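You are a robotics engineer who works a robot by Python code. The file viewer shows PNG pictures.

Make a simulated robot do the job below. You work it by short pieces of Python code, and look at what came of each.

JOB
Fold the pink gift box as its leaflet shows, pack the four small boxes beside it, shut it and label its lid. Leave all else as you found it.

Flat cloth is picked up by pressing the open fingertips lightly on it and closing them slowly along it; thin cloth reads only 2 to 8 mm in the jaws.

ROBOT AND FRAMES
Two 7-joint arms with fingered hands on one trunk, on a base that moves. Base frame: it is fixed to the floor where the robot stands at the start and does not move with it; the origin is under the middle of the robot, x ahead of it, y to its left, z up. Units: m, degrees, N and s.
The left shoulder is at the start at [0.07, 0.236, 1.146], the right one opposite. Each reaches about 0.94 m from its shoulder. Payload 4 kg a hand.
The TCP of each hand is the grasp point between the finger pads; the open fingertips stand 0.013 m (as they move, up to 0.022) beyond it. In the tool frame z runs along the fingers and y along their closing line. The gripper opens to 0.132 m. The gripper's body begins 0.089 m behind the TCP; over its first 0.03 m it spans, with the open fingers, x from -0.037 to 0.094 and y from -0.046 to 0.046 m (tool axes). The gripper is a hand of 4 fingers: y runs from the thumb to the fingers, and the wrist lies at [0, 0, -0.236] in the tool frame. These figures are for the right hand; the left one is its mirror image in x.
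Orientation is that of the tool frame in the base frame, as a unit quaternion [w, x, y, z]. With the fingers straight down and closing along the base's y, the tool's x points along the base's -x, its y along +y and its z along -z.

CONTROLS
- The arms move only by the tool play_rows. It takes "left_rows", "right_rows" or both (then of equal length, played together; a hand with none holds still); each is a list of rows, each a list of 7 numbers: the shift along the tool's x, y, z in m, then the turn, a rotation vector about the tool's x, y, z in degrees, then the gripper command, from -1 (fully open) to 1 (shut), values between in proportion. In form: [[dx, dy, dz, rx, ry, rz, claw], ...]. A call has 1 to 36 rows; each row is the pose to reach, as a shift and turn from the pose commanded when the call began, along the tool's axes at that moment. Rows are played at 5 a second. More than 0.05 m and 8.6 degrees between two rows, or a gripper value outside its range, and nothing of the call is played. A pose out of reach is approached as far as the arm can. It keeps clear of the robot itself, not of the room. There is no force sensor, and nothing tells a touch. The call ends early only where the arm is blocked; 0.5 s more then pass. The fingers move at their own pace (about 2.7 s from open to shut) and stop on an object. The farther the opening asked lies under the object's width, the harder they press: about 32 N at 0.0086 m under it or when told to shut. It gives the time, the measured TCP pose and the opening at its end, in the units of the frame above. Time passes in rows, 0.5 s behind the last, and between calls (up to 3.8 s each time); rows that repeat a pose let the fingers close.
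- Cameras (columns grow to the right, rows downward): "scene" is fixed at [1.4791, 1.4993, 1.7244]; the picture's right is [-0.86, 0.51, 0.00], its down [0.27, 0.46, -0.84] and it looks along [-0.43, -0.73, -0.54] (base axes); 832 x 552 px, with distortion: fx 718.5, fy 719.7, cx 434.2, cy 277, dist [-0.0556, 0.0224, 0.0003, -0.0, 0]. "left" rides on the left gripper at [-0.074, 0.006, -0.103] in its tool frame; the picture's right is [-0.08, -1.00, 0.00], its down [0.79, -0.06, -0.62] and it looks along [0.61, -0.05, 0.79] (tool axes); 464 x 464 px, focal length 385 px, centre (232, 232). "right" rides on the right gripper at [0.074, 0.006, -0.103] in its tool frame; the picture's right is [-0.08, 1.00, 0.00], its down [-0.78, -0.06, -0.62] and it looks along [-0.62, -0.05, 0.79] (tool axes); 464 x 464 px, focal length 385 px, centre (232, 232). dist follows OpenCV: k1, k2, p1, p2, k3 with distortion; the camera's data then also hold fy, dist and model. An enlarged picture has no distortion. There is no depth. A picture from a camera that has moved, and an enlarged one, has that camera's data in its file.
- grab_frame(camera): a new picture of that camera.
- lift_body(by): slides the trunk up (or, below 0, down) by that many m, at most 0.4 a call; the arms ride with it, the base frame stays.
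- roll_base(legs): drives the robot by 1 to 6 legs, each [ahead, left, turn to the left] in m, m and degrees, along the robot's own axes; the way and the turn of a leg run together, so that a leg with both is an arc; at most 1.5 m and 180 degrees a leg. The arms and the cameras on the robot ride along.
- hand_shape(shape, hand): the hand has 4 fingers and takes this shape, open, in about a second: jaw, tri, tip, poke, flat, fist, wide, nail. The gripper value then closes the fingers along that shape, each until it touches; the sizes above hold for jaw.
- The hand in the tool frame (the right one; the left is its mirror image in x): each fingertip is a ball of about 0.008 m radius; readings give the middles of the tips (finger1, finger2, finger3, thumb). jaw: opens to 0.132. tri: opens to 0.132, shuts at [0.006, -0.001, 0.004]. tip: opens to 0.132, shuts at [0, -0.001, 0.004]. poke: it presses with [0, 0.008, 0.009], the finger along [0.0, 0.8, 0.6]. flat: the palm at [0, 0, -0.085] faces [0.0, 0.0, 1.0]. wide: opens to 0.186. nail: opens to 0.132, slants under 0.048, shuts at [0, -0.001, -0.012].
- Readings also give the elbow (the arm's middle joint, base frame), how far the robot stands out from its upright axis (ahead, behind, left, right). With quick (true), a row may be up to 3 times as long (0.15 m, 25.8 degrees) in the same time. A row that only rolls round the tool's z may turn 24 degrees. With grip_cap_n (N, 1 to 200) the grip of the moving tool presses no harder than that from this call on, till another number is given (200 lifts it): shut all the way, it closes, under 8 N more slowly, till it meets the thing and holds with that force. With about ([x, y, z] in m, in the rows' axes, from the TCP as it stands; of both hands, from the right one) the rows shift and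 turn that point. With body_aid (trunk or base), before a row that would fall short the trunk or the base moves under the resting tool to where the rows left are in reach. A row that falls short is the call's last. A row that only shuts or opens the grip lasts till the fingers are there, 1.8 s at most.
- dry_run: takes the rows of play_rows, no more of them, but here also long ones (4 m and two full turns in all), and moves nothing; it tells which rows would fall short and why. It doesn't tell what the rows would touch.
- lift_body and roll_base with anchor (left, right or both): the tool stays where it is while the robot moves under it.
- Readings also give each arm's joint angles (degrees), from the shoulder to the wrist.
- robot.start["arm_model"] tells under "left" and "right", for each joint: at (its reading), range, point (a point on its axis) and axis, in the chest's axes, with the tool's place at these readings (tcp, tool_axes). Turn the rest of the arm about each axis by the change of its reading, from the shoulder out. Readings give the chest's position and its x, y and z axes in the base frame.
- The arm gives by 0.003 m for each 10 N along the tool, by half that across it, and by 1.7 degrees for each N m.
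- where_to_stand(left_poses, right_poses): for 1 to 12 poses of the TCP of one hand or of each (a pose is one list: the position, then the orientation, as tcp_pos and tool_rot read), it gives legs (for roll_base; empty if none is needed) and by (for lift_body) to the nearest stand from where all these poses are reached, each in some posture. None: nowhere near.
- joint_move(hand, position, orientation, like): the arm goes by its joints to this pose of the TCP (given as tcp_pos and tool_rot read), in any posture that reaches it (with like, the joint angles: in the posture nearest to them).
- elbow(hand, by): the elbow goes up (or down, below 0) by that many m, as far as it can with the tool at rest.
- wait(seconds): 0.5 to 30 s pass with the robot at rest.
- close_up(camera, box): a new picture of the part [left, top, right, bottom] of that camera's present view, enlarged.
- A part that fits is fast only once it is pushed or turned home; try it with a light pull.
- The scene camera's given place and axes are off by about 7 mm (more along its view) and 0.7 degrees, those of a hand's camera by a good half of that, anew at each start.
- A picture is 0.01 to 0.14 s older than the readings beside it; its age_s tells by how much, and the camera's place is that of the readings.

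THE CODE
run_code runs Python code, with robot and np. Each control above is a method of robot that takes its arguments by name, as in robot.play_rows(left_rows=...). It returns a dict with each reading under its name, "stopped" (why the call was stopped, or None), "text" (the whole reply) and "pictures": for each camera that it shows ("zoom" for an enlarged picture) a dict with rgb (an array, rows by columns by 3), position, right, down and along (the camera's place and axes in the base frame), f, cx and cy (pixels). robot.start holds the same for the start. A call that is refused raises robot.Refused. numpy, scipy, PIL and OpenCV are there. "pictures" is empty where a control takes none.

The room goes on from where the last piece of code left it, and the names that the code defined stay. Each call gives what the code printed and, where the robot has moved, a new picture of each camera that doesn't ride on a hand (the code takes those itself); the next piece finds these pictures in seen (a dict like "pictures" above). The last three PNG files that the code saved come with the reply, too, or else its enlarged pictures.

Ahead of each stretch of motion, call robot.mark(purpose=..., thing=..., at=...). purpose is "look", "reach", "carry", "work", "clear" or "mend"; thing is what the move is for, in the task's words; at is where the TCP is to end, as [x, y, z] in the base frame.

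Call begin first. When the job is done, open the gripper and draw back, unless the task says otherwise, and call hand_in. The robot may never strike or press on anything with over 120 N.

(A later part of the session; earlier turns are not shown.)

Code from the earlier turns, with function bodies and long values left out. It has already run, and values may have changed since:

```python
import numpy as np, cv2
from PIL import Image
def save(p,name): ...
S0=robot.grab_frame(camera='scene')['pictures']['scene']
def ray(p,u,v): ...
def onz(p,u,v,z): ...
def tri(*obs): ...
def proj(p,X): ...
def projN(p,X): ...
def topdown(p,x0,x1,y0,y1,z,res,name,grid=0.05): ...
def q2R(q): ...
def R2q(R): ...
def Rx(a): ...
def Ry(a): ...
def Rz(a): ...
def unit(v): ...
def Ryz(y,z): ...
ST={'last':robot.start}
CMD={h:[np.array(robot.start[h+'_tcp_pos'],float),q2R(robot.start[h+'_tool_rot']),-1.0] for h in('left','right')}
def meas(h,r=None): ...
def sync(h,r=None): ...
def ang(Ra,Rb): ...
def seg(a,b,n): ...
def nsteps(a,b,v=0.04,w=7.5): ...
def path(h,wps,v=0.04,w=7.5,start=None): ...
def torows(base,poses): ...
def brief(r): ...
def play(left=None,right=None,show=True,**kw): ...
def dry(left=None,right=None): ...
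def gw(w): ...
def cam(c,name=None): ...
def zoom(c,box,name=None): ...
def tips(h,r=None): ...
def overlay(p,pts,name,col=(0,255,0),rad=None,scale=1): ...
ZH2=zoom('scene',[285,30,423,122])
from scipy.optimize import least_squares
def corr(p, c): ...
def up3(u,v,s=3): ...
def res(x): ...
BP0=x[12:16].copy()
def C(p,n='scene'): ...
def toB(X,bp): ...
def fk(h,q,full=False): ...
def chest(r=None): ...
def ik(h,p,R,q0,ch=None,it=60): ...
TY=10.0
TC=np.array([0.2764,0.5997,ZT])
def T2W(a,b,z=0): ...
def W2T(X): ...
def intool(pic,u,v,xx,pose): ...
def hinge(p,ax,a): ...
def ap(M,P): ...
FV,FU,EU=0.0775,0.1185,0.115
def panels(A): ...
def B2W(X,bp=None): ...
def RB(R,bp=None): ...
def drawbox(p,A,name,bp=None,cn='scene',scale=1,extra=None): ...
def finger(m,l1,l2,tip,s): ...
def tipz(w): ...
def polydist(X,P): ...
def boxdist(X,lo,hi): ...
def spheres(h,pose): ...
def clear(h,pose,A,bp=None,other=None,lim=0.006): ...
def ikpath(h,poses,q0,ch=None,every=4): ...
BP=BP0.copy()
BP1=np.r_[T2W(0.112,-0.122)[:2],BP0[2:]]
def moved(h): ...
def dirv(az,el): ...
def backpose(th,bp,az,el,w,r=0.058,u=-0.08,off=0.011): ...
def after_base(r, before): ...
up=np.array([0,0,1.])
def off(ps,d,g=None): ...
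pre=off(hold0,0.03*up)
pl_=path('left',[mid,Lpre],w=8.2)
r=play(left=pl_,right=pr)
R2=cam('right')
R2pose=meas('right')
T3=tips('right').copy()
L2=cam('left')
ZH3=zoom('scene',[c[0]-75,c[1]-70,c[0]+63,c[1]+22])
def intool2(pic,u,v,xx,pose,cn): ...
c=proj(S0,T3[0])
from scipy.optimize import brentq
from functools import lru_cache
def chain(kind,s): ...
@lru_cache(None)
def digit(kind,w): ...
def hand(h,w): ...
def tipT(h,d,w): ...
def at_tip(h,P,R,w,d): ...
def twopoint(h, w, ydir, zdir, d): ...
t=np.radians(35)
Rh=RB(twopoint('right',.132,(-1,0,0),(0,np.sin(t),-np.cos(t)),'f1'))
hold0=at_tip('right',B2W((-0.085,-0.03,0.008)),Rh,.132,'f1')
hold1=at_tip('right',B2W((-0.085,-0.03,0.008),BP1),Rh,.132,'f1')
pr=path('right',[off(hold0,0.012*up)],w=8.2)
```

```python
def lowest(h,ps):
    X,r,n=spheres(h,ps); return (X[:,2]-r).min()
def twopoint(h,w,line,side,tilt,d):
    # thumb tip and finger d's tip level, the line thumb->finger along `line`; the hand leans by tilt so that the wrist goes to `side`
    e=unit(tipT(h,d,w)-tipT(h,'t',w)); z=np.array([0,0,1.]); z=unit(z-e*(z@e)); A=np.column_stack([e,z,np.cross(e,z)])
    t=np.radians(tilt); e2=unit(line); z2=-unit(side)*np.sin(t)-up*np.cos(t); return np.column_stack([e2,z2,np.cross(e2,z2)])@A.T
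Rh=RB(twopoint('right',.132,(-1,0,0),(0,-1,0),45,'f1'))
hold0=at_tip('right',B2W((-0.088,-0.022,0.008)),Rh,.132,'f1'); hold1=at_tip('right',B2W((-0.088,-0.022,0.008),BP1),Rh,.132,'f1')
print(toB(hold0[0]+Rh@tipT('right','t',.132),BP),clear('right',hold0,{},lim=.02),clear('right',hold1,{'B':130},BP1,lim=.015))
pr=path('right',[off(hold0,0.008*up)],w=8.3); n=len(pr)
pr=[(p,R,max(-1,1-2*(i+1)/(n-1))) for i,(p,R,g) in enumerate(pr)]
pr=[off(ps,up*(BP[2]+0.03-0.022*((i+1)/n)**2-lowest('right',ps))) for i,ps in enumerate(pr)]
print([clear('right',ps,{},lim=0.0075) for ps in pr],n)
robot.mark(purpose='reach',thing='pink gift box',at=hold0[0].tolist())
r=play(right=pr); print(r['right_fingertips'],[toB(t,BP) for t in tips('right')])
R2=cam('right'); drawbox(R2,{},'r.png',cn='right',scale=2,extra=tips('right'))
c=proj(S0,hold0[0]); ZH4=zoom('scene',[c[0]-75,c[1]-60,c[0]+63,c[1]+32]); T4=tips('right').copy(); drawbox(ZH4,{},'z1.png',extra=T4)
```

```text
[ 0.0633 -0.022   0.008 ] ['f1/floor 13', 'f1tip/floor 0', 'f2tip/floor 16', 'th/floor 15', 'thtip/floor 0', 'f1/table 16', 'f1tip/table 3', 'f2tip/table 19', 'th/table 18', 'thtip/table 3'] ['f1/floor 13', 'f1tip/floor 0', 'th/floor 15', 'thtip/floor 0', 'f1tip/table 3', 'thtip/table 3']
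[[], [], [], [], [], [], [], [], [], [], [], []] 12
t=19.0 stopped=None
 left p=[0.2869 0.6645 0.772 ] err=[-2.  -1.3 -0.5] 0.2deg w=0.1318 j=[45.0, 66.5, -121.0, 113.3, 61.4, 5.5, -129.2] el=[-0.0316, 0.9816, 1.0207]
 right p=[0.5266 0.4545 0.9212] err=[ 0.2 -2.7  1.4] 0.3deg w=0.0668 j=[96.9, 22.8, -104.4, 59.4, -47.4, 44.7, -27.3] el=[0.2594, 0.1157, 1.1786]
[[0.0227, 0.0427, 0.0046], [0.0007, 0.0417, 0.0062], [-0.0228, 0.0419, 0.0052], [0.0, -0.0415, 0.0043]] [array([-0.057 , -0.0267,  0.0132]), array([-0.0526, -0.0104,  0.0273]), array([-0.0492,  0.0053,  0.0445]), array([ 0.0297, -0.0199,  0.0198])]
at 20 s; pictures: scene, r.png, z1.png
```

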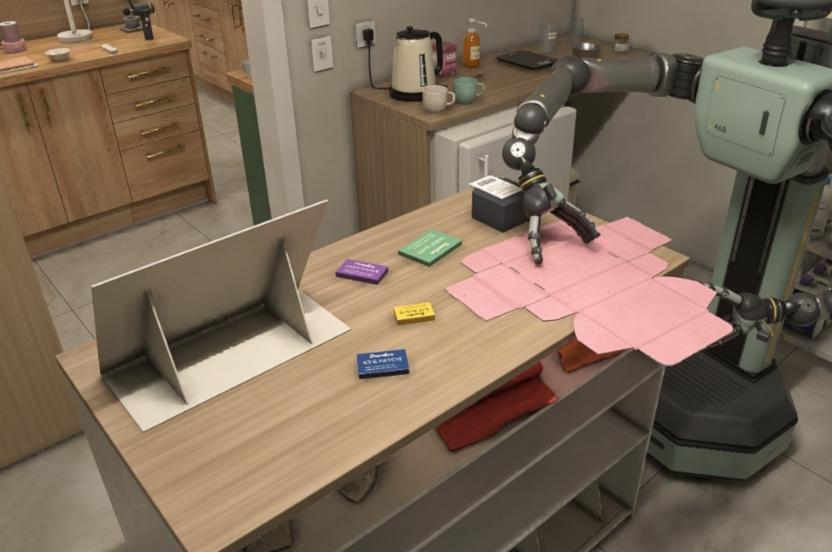

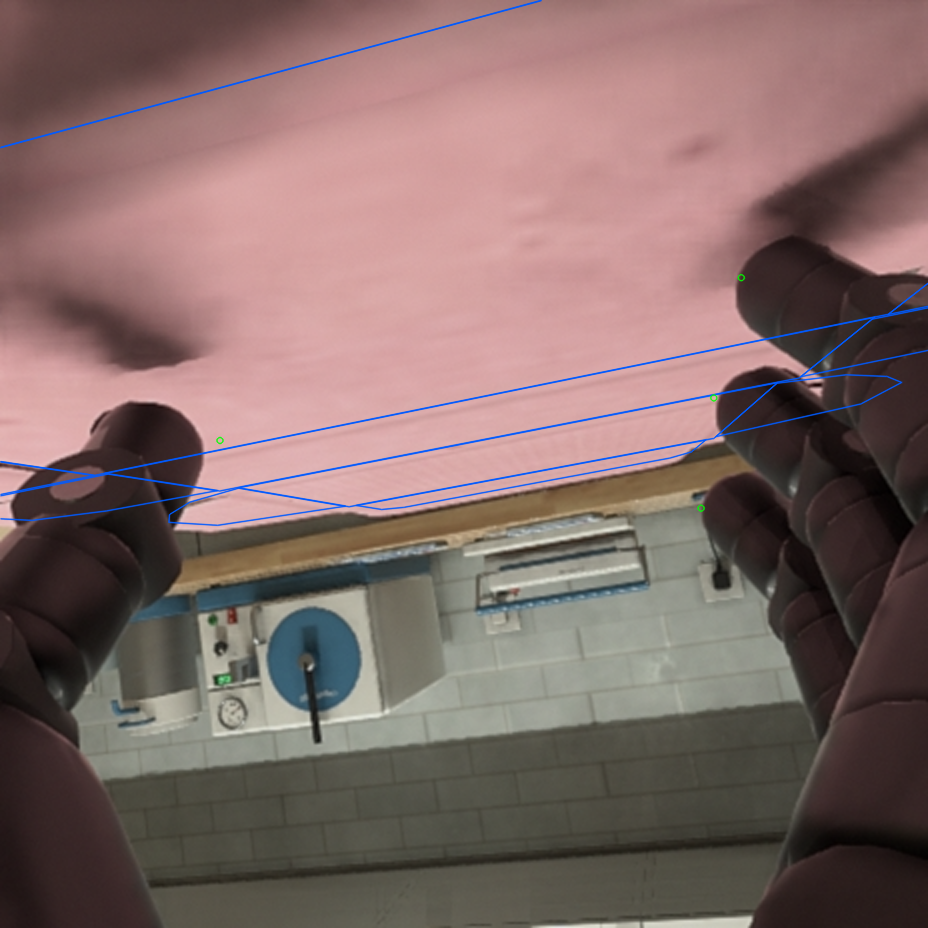

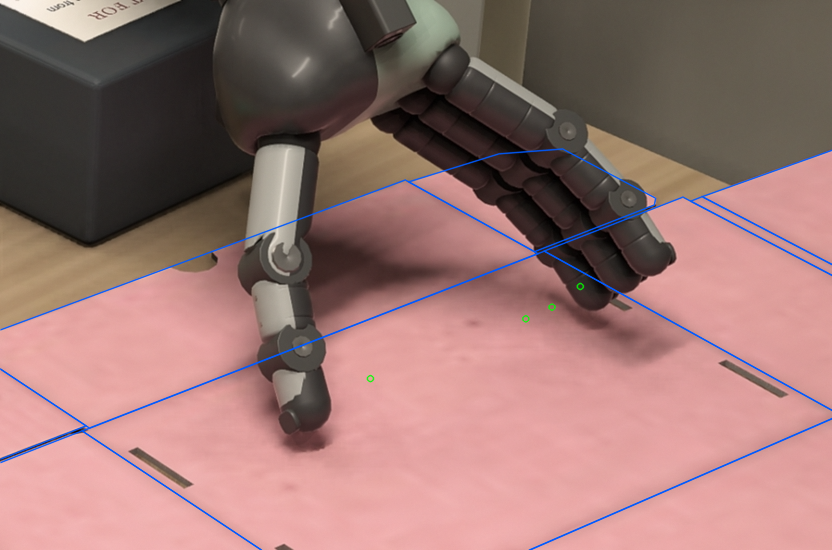

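```python
robot.mark(purpose='work',thing='pink gift box',at=off(hold0,-0.004*up)[0].tolist())
r=play(right=path('right',[off(hold0,-0.005*up)],v=0.005)); print(r['right_fingertips'],[toB(t,BP) for t in tips('right')])
ZH4=zoom('scene',[c[0]-75,c[1]-60,c[0]+63,c[1]+32]); T4=tips('right').copy(); drawbox(ZH4,{},'z1.png',extra=T4)
R3=cam('right');R3pose=meas('right'); drawbox(R3,{},'r.png',cn='right',scale=2,extra=tips('right'))
```

```text
t=20.9 stopped=None
 left p=[0.2859 0.6629 0.7721] err=[-3.  -2.9 -0.4] 0.1deg w=0.1318 j=[45.0, 66.5, -121.0, 113.1, 61.4, 5.5, -129.2] el=[-0.0316, 0.9816, 1.0207]
 right p=[0.5271 0.4568 0.9129] err=[ 0.7 -0.4  6.1] 1.0deg w=0.1306 j=[95.9, 22.7, -104.3, 59.2, -46.5, 43.8, -27.8] el=[0.2585, 0.1142, 1.1747]
[[0.0231, 0.0744, 0.0056], [-0.0004, 0.074, 0.0051], [-0.0225, 0.074, 0.0054], [-0.0004, -0.0756, 0.003]] [array([-0.0875, -0.0208,  0.0063]), array([-0.0838, -0.0048,  0.0232]), array([-0.0806,  0.0108,  0.0385]), array([ 0.0643, -0.0218,  0.0099])]
at 21 s; pictures: scene, z1.png, r.png
```

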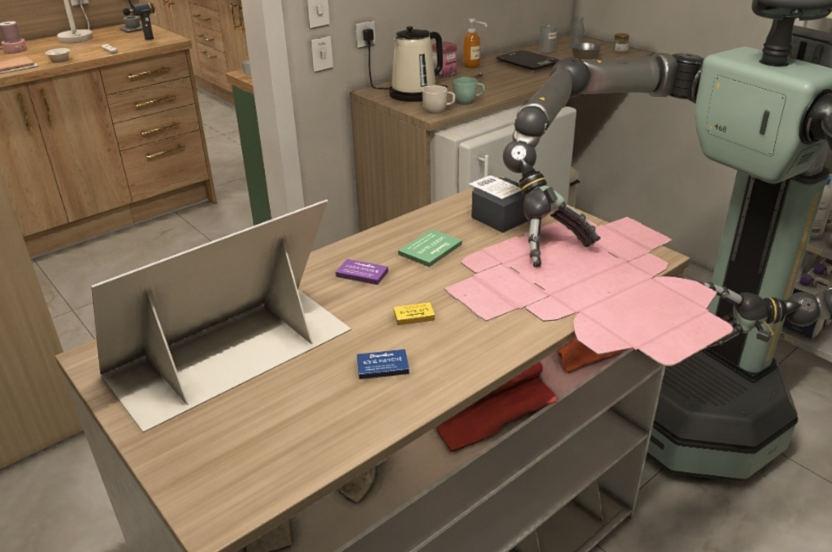

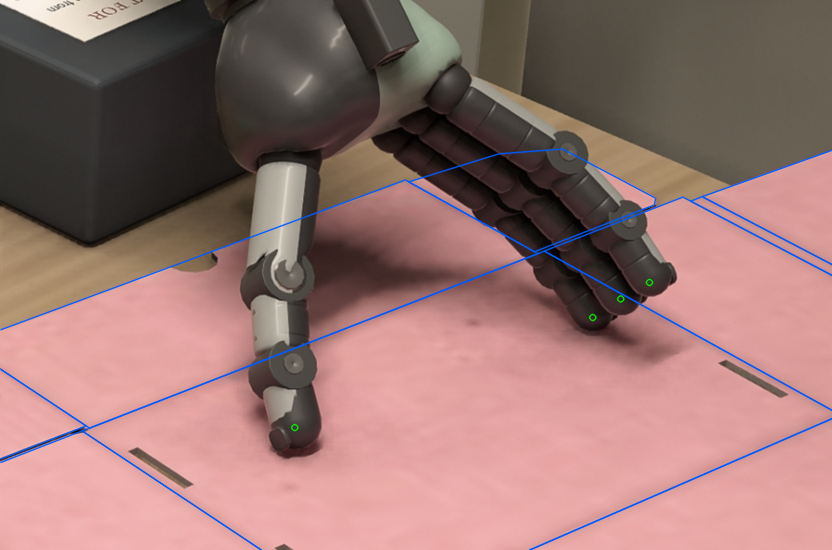

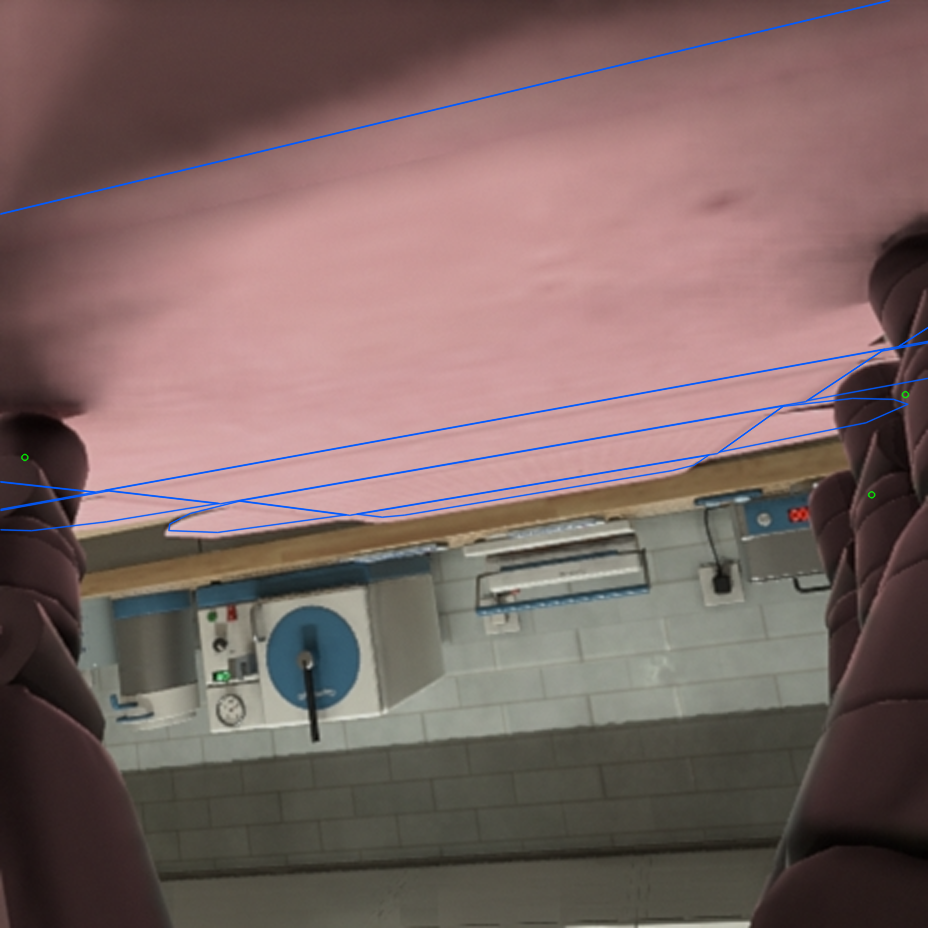

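```python
def digit_(kind,w):
    y=w/2+.008 if kind=='f' else -w/2-.0095
    P,a=chain(kind,brentq(lambda s:chain(kind,s)[0][-1][0]-y,-0.6,1.3)); dz=(0.005 if kind=='f' else 0.004)-P[3][1]
    P=P.copy(); P[1:,1]+=dz*np.array([.3,.8,1]); return P,a
digit=lru_cache(None)(digit_)
def rot_about(ps,P,R): return (P+R@(ps[0]-P),R@ps[1],ps[2])
cur=tuple(CMD['right']); Pf=cur[0]+cur[1]@tipT('right','f1',.132)
lev=off(rot_about(cur,Pf,RB(Ry(1.6))@Rz(-BP[3])),0.001*up)
print(toB(lev[0]+lev[1]@tipT('right','t',.132),BP),toB(lev[0]+lev[1]@tipT('right','f1',.132),BP))
end=off(lev,BP1[:3]-BP0[:3])
robot.mark(purpose='carry',thing='pink gift box',at=end[0].tolist())
r=play(right=path('right',[lev,end],v=0.018)); print([toB(t,BP1) for t in tips('right')])
Z=zoom('scene',[490,170,810,390]); drawbox(Z,{},'z1.png',bp=BP1,extra=np.r_[tips('right'),tips('left')])
L2=cam('left'); drawbox(L2,{},'l.png',bp=BP1,cn='left',scale=2,extra=tips('left'))
```

```text
[ 0.0632 -0.0206 -0.0016] [-0.088 -0.021  0.003]
t=23.2 stopped=None
 left p=[0.2883 0.6635 0.7719] err=[-0.6 -2.3 -0.6] 0.2deg w=0.1318 j=[45.1, 66.6, -120.9, 113.3, 61.3, 5.5, -129.2] el=[-0.0286, 0.9822, 1.0169]
 right p=[0.401  0.4817 0.9129] err=[ 3.  -0.7  7.2] 2.3deg w=0.1309 j=[93.0, 37.2, -95.6, 96.0, -44.6, 23.0, -13.4] el=[0.2289, 0.0332, 1.1579]
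[array([-0.0851, -0.0212,  0.0067]), array([-0.0813, -0.0052,  0.0235]), array([-0.0781,  0.0104,  0.0388]), array([ 0.0671, -0.0217,  0.0086])]
at 23 s; pictures: scene, z1.png, l.png
```

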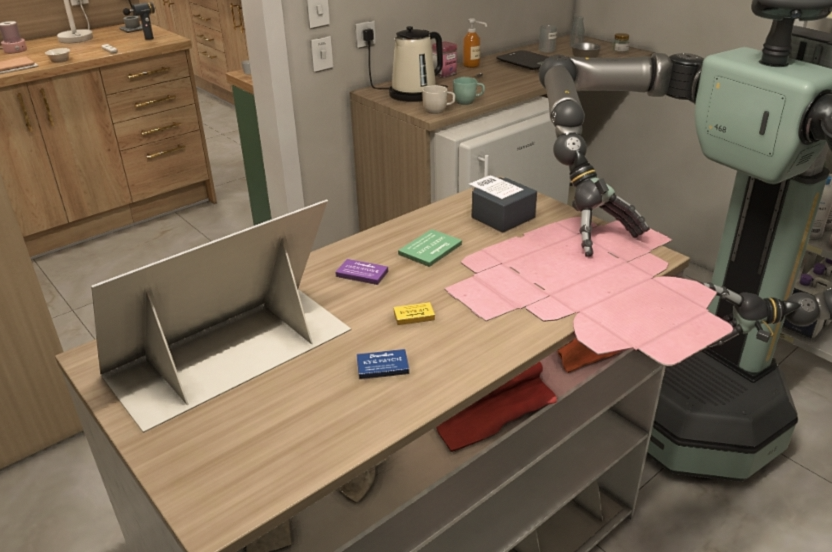

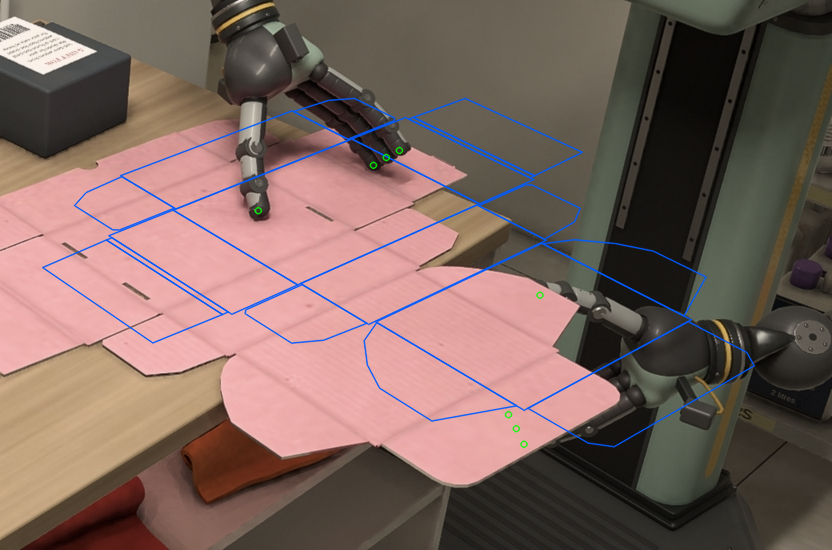

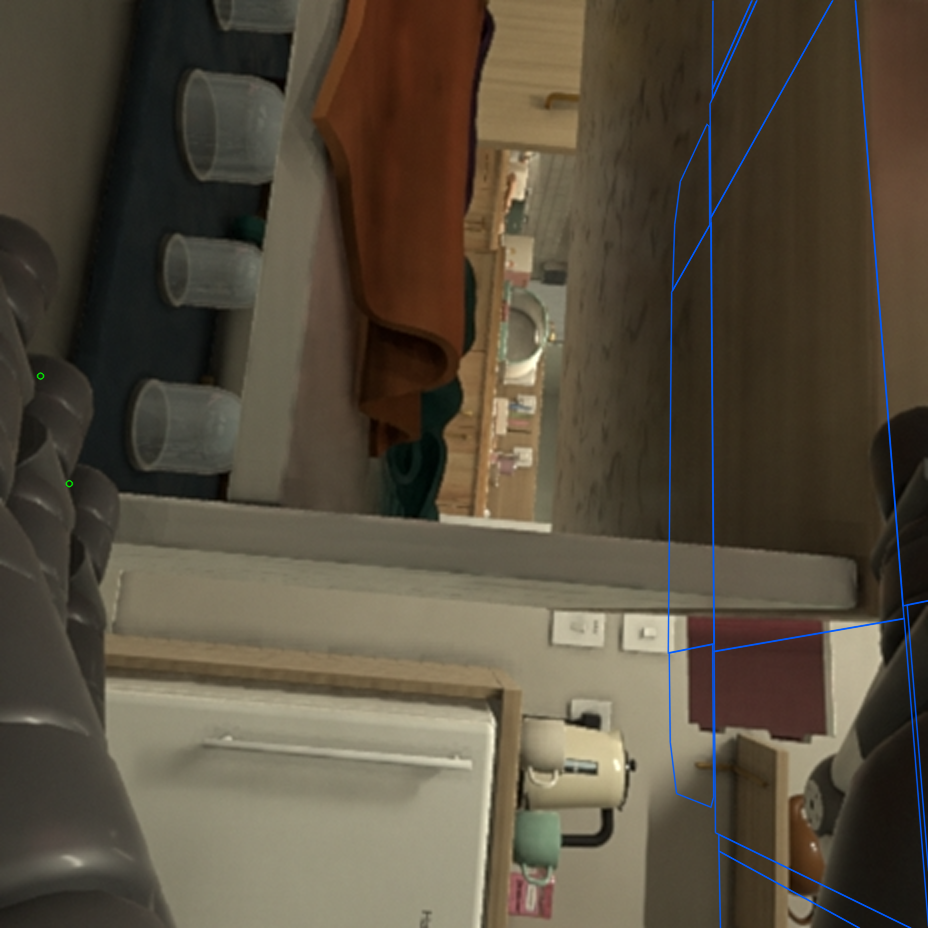

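```python
def limb(h,q,ch=None):
    cp,cR=ch or chest(); _,_,pts,_=fk(h,q,True); pts=cp+(cR@pts.T).T
    X=[pts[3]+(pts[4]-pts[3])*t for t in np.linspace(0,1,9)]+[pts[5]]; return np.array(X),np.array([.055]+[.042]*7+[.05,.048])
def check(h,poses,A=None,bp=None,other=None,lim=0.006,q0=None,every=4,skip=()):
    q=np.array(ST['last'][h+'_joint angles'] if q0 is None else q0,float)
    for i,ps in enumerate(poses):
        Ai=A[i] if isinstance(A,list) else (A or {}); bpi=bp[i] if isinstance(bp,list) else bp; oi=other[min(i,len(other)-1)] if isinstance(other,list) else other
        q,e,pts=ik(h,ps[0],ps[1],q); c=[s for s in clear(h,ps,Ai,bpi,oi,lim) if not any(s.startswith(k) for k in skip)]
        X,r=limb(h,q)
        for k,P in panels(Ai).items():
            d=(polydist(X,B2W(P,bpi))-r).min()
            if d<0.015: c.append('ARM/%s %.0f'%(k,d*1000))
        XT=(X-TC)@Rz(TY); d=min((boxdist(XT,(0,-.59,-.9),(1.2,0,0))-r).min(),(boxdist(XT,(.119,-.5,0),(.24,-.359,.077))-r).min())
        if d<0.03: c.append('ARM/table %.0f'%(d*1000))
        if c or e>0.002 or i%every==0 or i==len(poses)-1: print(h[0],i,np.round(q).astype(int),'IKERR %.3f'%e if e>0.002 else '',c)
    return q
def backpose(th,az,el,w,r=0.105,u=-0.075,off_=0.012,bp=None):
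    t=np.radians(th); P=(u,FV+r*np.cos(t)+off_*np.sin(t),r*np.sin(t)-off_*np.cos(t)); z=dirv(az,el); y=-dirv(az,el+90)
    return at_tip('left',B2W(P,bp),RB(Ryz(y,z),bp),w,'t')
BP=BP0.copy()
holdA=off(lev,Rz(BP[3])@np.array([-0.012,-0.002,0]))
pr=path('right',[off(CMD['right'],0.012*up),off(holdA,0.012*up),(*holdA,0.007)])
Lin=backpose(-5,-58,-5,.132)
pl_=path('left',[Lin],v=0.03)
check('left',pl_,{},lim=0.012)
kth=[-5,0,20,45,70,90,105,120]; kaz=[-58,-58,-60,-63,-66,-68,-70,-70]; kel=[-5,-5,-6,-14,-24,-33,-40,-46]; kw=[.132,.132,.125,.105,.085,.07,.06,.06]; kr=[.105,.105,.105,.103,.1,.097,.095,.095]
def bkp(th): return backpose(th,*[np.interp(th,kth,k) for k in(kaz,kel,kw,kr)])
ths=list(np.arange(0,121,6.)); arc=[bkp(t) for t in ths]
check('left',arc,[{'B':t} for t in ths],other=holdA,lim=0.012,skip=('thtip/L',))
print(clear('right',holdA,{'B':130},lim=0.012))
```

```text
l 0 [  50   67 -120  109   55    8 -123]  []
l 4 [  63   60 -115   91   38   24 -107]  []
l 5 [  64   57 -114   84   36   30 -104]  ['f3tip/table 11', 'thtip/table 11']
l 0 [  65   58 -113   85   34   30 -104]  ['th/L 8']
l 1 [  67   59 -114   87   33   30 -104]  ['th/L 9']
l 2 [  69   60 -114   88   31   30 -104]  ['th/L 11']
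l 4 [  74   62 -115   92   25   30 -104]  []
l 6 [  81   64 -116   97   17   28 -105]  ['f3tip/table 12']
l 7 [  85   65 -117   99   12   27 -105]  ['f3tip/table 9']
l 8 [  88   65 -117  100    8   27 -104]  ['f3tip/table 5']
l 9 [  91   65 -117  102    3   26 -104]  ['f2tip/table 9', 'f3tip/table 1']
l 10 [  94   65 -117  103   -1   25 -103]  ['f1tip/table 11', 'f2tip/table 3', 'f3tip/table -5']
l 11 [  97   64 -117  104   -5   24 -102]  ['f1tip/table 4', 'f2tip/table -4', 'f3/table 6', 'f3tip/table -8']
l 12 [ 100   63 -117  104   -9   23 -101]  ['f1tip/table -3', 'f2/table 7', 'f2tip/table -6', 'f3/table 1', 'f3tip/table -6']
l 13 [ 102   61 -116  104  -12   22 -100]  ['f1/table 12', 'f1tip/table 3', 'f2/table 7', 'f2tip/table 3', 'f3/table 5', 'f3tip/table 3']
l 14 [ 104   59 -116  104  -16   22  -99]  ['f1tip/table 11', 'f2tip/table 11', 'f3tip/table 11']
l 16 [ 108   54 -116  104  -22   21  -96]  []
l 20 [ 112   44 -116  101  -31   20  -91]  []
['f1/floor 8', 'f1tip/floor -5', 'f2tip/floor 11', 'th/floor 6', 'thtip/floor -6', 'f1tip/Om 11', 'f1/table 11', 'f1tip/table -2', 'th/table 9', 'thtip/table -7']
at 23 s; pictures: none, as the robot has not moved
```

```python
kel=[-5,-5,-7,-18,-30,-40,-46,-50]; kw=[.132,.132,.085,.04,.035,.035,.035,.035]
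arc=[bkp(t) for t in ths]
check('left',arc,[{'B':t} for t in ths],other=holdA,lim=0.012,skip=('thtip/L',),every=99)
robot.mark(purpose='mend',thing='pink gift box',at=holdA[0].tolist())
r=play(left=pl_,right=pr); print([toB(t,BP) for t in tips('right')],[toB(t,BP) for t in tips('left')])
robot.mark(purpose='work',thing='pink gift box back wall',at=bkp(30)[0].tolist())
r=play(left=[bkp(t) for t in (0,5,10,15,20,25,30)]); print([toB(t,BP) for t in tips('left')])
Z=zoom('scene',[470,140,790,360]); drawbox(Z,{'B':30},'z1.png',extra=np.r_[tips('right'),tips('left')])
```

```text
l 0 [  65   58 -113   85   34   30 -104]  ['th/L 8']
l 1 [  68   60 -114   88   32   30 -104]  ['th/L 7']
l 2 [  71   61 -115   91   29   29 -104]  ['th/L 7']
l 3 [  74   63 -115   93   26   29 -104]  ['th/L 6', 'f3tip/table 12']
l 4 [  78   64 -115   96   21   28 -104]  ['th/L 5', 'f3tip/table 11']
l 5 [  83   66 -116   98   15   27 -104]  ['th/L 4', 'f3tip/table 9']
l 6 [  87   66 -116  101    9   26 -104]  ['th/L 4', 'f3tip/table 5']
l 7 [  92   66 -116  102    4   25 -103]  ['th/L 3', 'f2tip/table 8', 'f3tip/table -0']
l 8 [  95   66 -116  103   -2   24 -102]  ['th/L 3', 'f2tip/table 12', 'f3tip/table 10']
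l 9 [  98   65 -116  104   -6   23 -101]  ['th/L 4']
l 10 [ 101   64 -116  104  -11   23 -100]  ['th/L 5']
l 11 [ 103   62 -115  105  -15   22  -99]  ['th/L 6']
l 12 [ 106   60 -115  105  -18   22  -98]  ['th/L 8']
l 13 [ 108   58 -115  104  -22   22  -97]  ['th/L 9']
l 14 [ 110   55 -115  104  -25   21  -95]  ['th/L 10']
l 15 [ 111   53 -115  103  -28   21  -94]  ['th/L 11']
l 20 [ 114   40 -115   99  -36   21  -89]  []
t=25.8 stopped=None
 left p=[0.44   0.6569 0.7993] err=[-2.3 -0.6  1.6] 0.2deg w=0.1318 j=[64.4, 57.4, -113.8, 85.4, 34.6, 29.4, -104.9] el=[0.055, 0.9592, 1.0403]
 right p=[0.5157 0.4544 0.9117] err=[0.9 0.  6. ] 2.3deg w=0.1317 j=[95.5, 24.9, -102.4, 63.1, -47.5, 41.6, -27.5] el=[0.2563, 0.1001, 1.1717]
[array([-0.0991, -0.0226,  0.0055]), array([-0.0954, -0.0066,  0.0223]), array([-0.0922,  0.009 ,  0.0377]), array([ 0.0531, -0.0226,  0.0074])] [array([-0.0645,  0.2037, -0.1685]), array([-0.0834,  0.1913, -0.1678]), array([-0.1029,  0.1789, -0.1689]), array([-0.0777,  0.1809, -0.0184])]
t=27.7 stopped=None
 left p=[0.4425 0.6515 0.8921] err=[ 0.2 -0.6 -2. ] 0.2deg w=0.0674 j=[83.8, 65.9, -116.7, 99.6, 14.6, 26.3, -104.6] el=[0.0336, 0.9843, 1.1143]
 right p=[0.5183 0.4559 0.9118] err=[3.5 1.5 6.1] 2.3deg w=0.1316 j=[95.5, 24.8, -102.6, 62.8, -47.4, 41.9, -27.7] el=[0.2576, 0.1081, 1.1708]
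[array([-0.0625,  0.1982, -0.0431]), array([-0.0834,  0.1871, -0.0429]), array([-0.1029,  0.1761, -0.0436]), array([-0.0749,  0.1728,  0.0395])]
at 29 s; pictures: scene, z1.png
```

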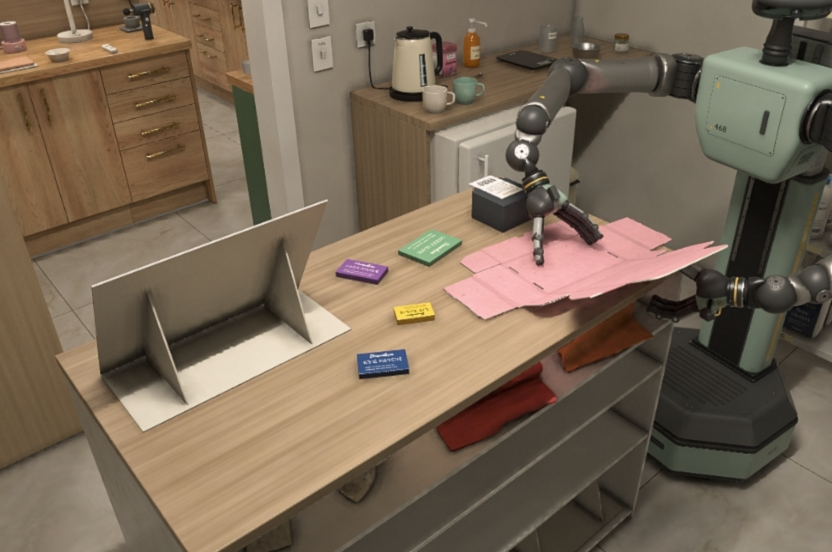

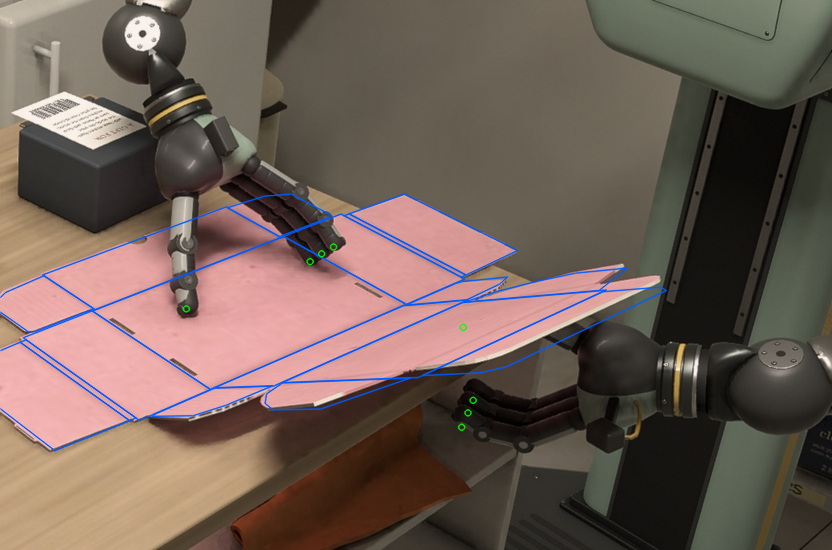

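```python
kth=[30,45,70,90,105,130]; kaz=[-61.2,-63,-66,-68,-70,-70]; kel=[-11.4,-18,-30,-40,-46,-52]; kw=[.067,.04,.035,.035,.035,.035]; kr=[.104,.118,.105,.097,.095,.095]
ths=[34,38,43,48,54,61,68,75,82,89,96,103,110,115,120]; arc=[bkp(t) for t in ths]
check('left',arc,[{'B':t} for t in ths],other=holdA,lim=0.012,skip=('thtip/L','th/L'),every=99)
robot.mark(purpose='work',thing='pink gift box back wall',at=arc[-1][0].tolist())
r=play(left=arc); print([toB(t,BP) for t in tips('left')])
Z=zoom('scene',[430,70,790,330]); drawbox(Z,{'B':120},'z1.png',extra=np.r_[tips('right'),tips('left')])
```

```text
l 0 [  87   66 -117  100   11   27 -104]  ['f3tip/table 10']
l 1 [  90   67 -117  101    7   26 -104]  ['f3tip/table 10']
l 14 [ 114   40 -116   99  -35   21  -89]  ['f3tip/B 12']
t=32.1 stopped=None
 left p=[0.4484 0.5297 0.9686] err=[-0.9 -0.1  1.1] 0.1deg w=0.0373 j=[115.4, 40.6, -115.8, 100.1, -35.4, 21.3, -88.3] el=[0.1336, 0.8946, 1.251]
 right p=[0.5186 0.4546 0.9131] err=[3.8 0.2 7.4] 2.4deg w=0.1306 j=[95.9, 24.8, -102.5, 62.8, -47.6, 42.0, -27.6] el=[0.257, 0.1046, 1.1714]
[array([-0.0676,  0.0848,  0.0549]), array([-0.0896,  0.0772,  0.0544]), array([-0.1114,  0.0696,  0.0539]), array([-0.0759,  0.041 ,  0.0901])]
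at 32 s; pictures: scene, z1.png
```

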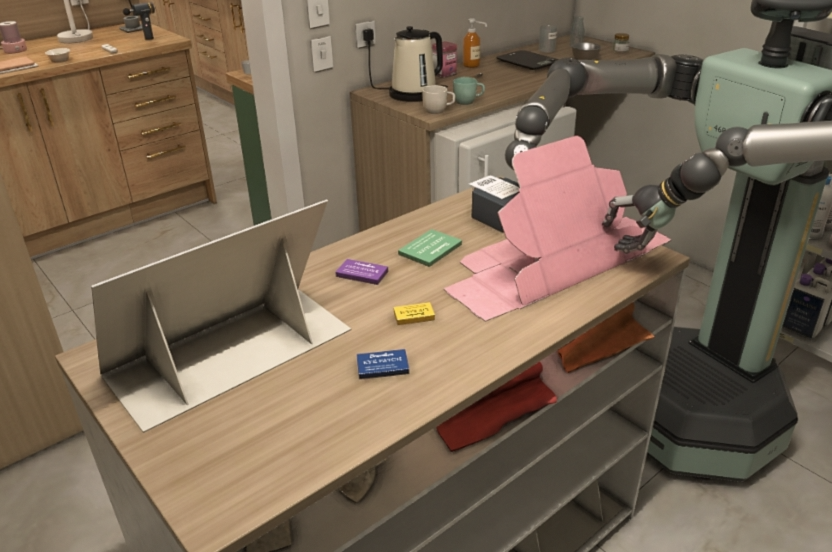

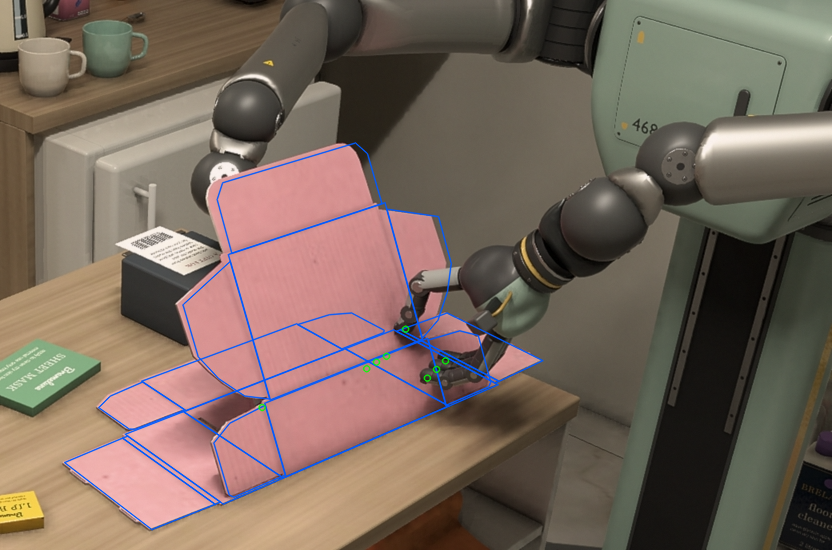

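```python
arc=[bkp(t) for t in (113,105,97,89,81,74)]
robot.mark(purpose='clear',thing='pink gift box back wall',at=arc[-1][0].tolist())
r=play(left=arc)
Z=zoom('scene',[430,70,790,330]); drawbox(Z,{'B':90},'z1.png',extra=np.r_[tips('right'),tips('left')])
```

```text
t=33.8 stopped=None
 left p=[0.4435 0.5989 0.9693] err=[-1.4 -2.4  0.3] 0.4deg w=0.0362 j=[108.0, 59.6, -115.9, 105.7, -20.0, 21.3, -97.1] el=[0.0646, 0.9657, 1.1942]
 right p=[0.5183 0.4548 0.9131] err=[3.5 0.4 7.4] 2.4deg w=0.1311 j=[95.6, 24.8, -102.5, 62.8, -47.4, 41.8, -27.6] el=[0.2573, 0.1039, 1.1702]
at 34 s; pictures: scene, z1.png
```

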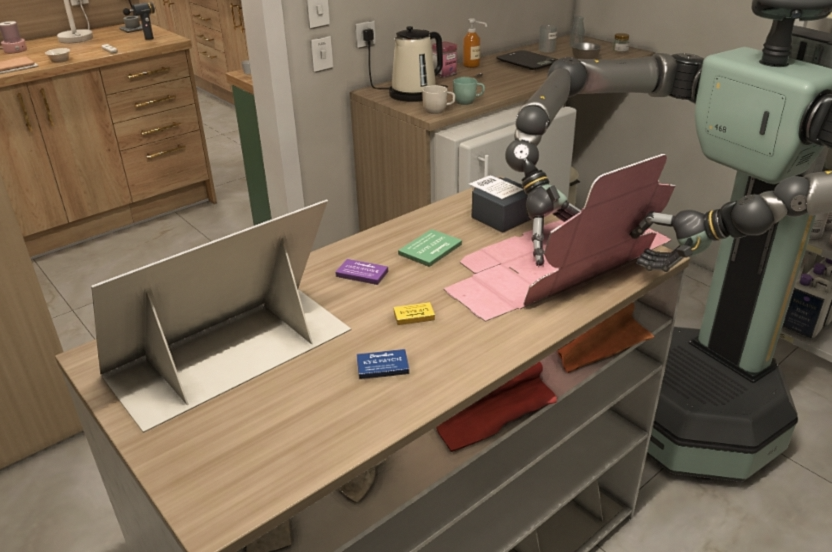

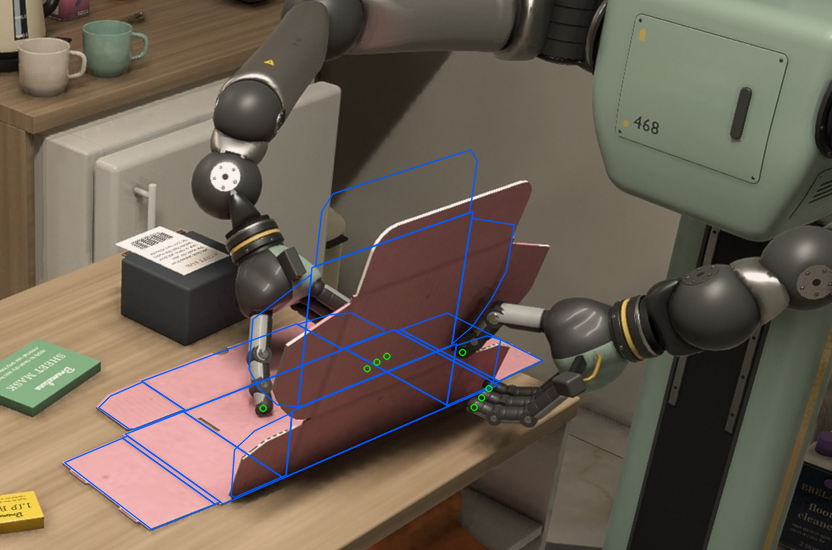

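```python
def fitA(obs,A0,free,bp0=None,freepose=False,show=True):
    bp0=BP if bp0 is None else bp0
    def f(x):
        A=dict(A0);A.update(zip(free,x));bp=bp0.copy()
        if freepose: bp[[0,1,3]]=x[len(free):]
        Pn=panels(A); return np.concatenate([(proj(C(p,cn),B2W(Pn[k][i],bp))-[u,v])/p['f']*np.linalg.norm(p['position']-bp[:3])*1000 for cn,p,k,i,u,v in obs])
    x0=[A0.get(k,0) for k in free]+(list(bp0[[0,1,3]]) if freepose else [])
    s=least_squares(f,x0,x_scale=[1]*len(free)+([.001,.001,1] if freepose else []))
    A=dict(A0);A.update(zip(free,np.round(s.x,1)));bp=bp0.copy()
    if freepose: bp[[0,1,3]]=s.x[len(free):]
    if show: print({k:float(A[k]) for k in free},bp,'res mm',np.round(s.fun,1))
    return A,bp
arc=[bkp(t) for t in (67,60,53,46)]
robot.mark(purpose='clear',thing='pink gift box back wall',at=arc[-1][0].tolist())
r=play(left=arc)
Z=zoom('scene',[490,120,760,330]); drawbox(Z,{'B':46},'z1.png',extra=np.r_[tips('right'),tips('left')])
L2=cam('left'); drawbox(L2,{'B':46},'l.png',cn='left',scale=2,extra=tips('left'))
```

```text
t=35.5 stopped=None
 left p=[0.4425 0.6454 0.9428] err=[-0.2 -1.6 -0.4] 0.2deg w=0.0395 j=[95.6, 67.8, -115.6, 104.3, -1.7, 25.0, -102.4] el=[0.0239, 0.9904, 1.15]
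 right p=[0.5183 0.4548 0.9131] err=[3.5 0.4 7.4] 2.3deg w=0.1311 j=[95.6, 24.8, -102.5, 62.8, -47.4, 41.8, -27.6] el=[0.2573, 0.1039, 1.1702]
at 36 s; pictures: scene, z1.png, l.png
```

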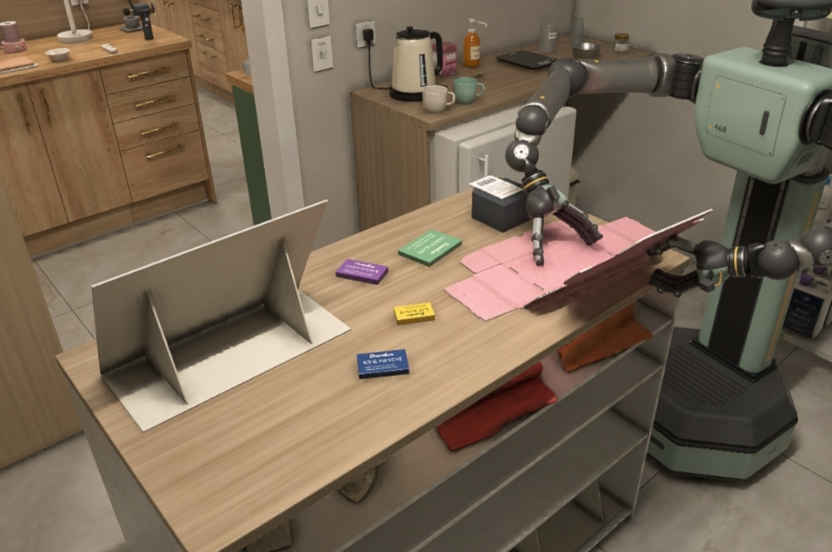

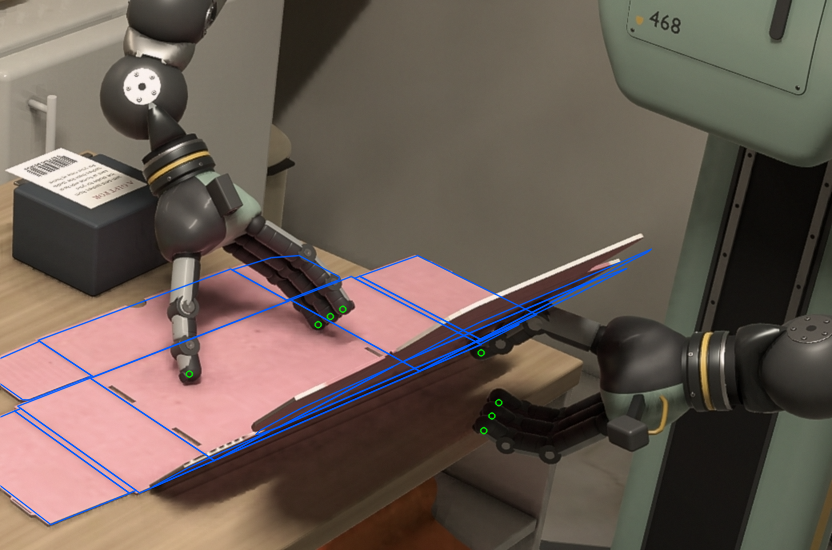

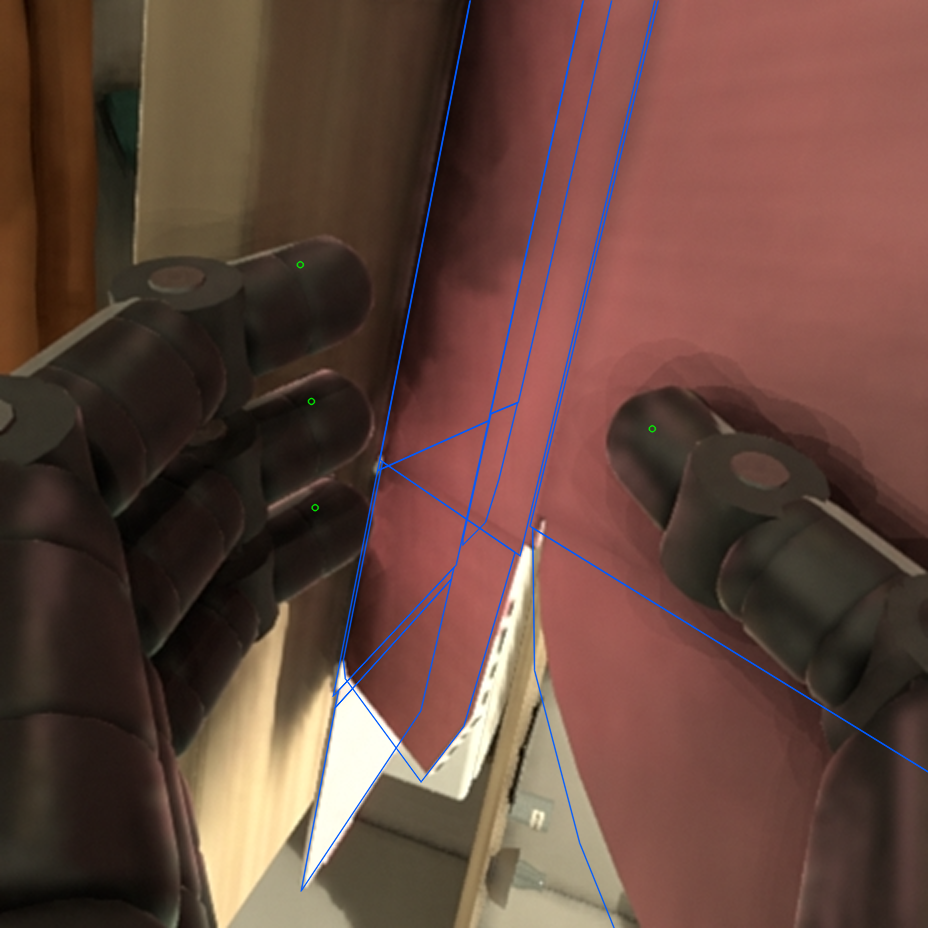

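```python
A,_=fitA([('scene',Z,'T',4,641,237),('scene',Z,'Wp',4,298,395),('scene',Z,'Bp',3,181,465),('scene',Z,'Wp',3,254,427),('left',L2,'Bm',3,*up3(428,775,2)),('left',L2,'Bm',4,*up3(465,722,2))],{'B':46},['B','L'])
print(clear('left',(*meas('left'),CMD['left'][2]),A,lim=0.02))
c=proj(S0,tips('left')[3]); z=zoom('scene',[c[0]-30,c[1]-28,c[0]+45,c[1]+22]); im=np.clip(np.asarray(z['rgb']).astype(float)*2,0,255).astype('uint8'); Image.fromarray(im).save('z1.png')
z=zoom('left',[290,160,464,334]); Image.fromarray(np.clip(np.asarray(z['rgb']).astype(float)*1.6,0,255).astype('uint8')).save('z2.png')
```

```text
{'B': 47.8, 'L': 0.6} [0.5365 0.4739 0.8937 4.174 ] res mm [ 2.  -1.8 -1.1  2.7  4.9  0.1  2.3 -3.1 -0.6  2.2  2.4  1.1]
['th/L 7', 'thtip/L 7', 'th/Wm 18', 'f3tip/table 19']
at 36 s; pictures: z1.png, z2.png
```

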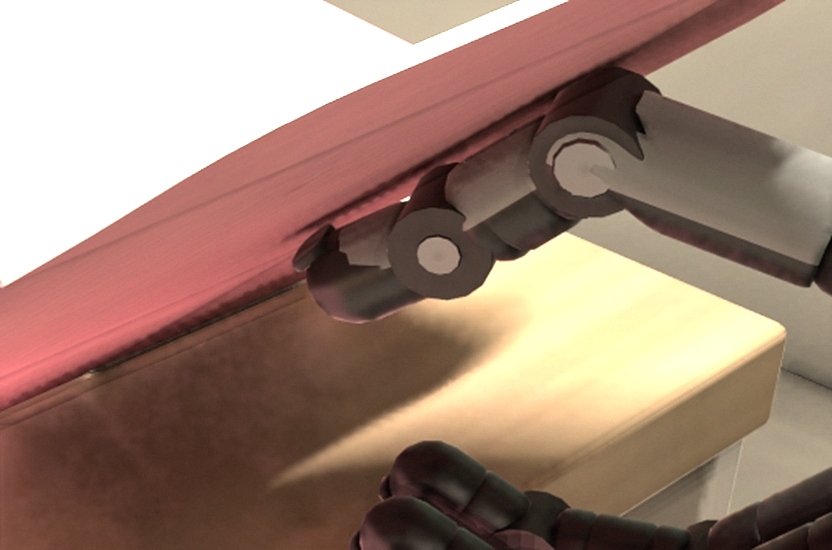

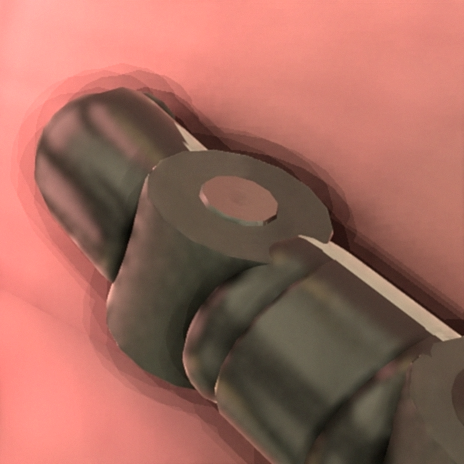

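```python
tgt=backpose(24,-61,-12,.04,r=0.115)
print(clear('left',tgt,{'B':20},lim=0.015))
robot.mark(purpose='clear',thing='pink gift box back wall',at=tgt[0].tolist())
r=play(left=path('left',[tgt],v=0.012))
Z=zoom('scene',[490,150,760,360]); drawbox(Z,{'B':30},'z1.png',extra=np.r_[tips('right'),tips('left')])
L2=cam('left'); drawbox(L2,{'B':30},'l.png',cn='left',scale=2,extra=tips('left'))
```

```text
['th/L -10', 'thtip/L -7', 'palm/L 1', 'palm/T 3', 'th/Wm -6', 'palm/Wm -5']
t=36.7 stopped=None
 left p=[0.4405 0.6616 0.9031] err=[-2.1 -2.2  1.6] 0.3deg w=0.0396 j=[84.9, 67.8, -115.5, 100.3, 12.0, 27.2, -104.9] el=[0.0232, 0.9881, 1.1201]
 right p=[0.5183 0.4548 0.9131] err=[3.5 0.4 7.4] 2.4deg w=0.1310 j=[95.6, 24.8, -102.5, 62.8, -47.4, 41.8, -27.6] el=[0.2573, 0.1039, 1.1702]
at 37 s; pictures: scene, z1.png, l.png
```

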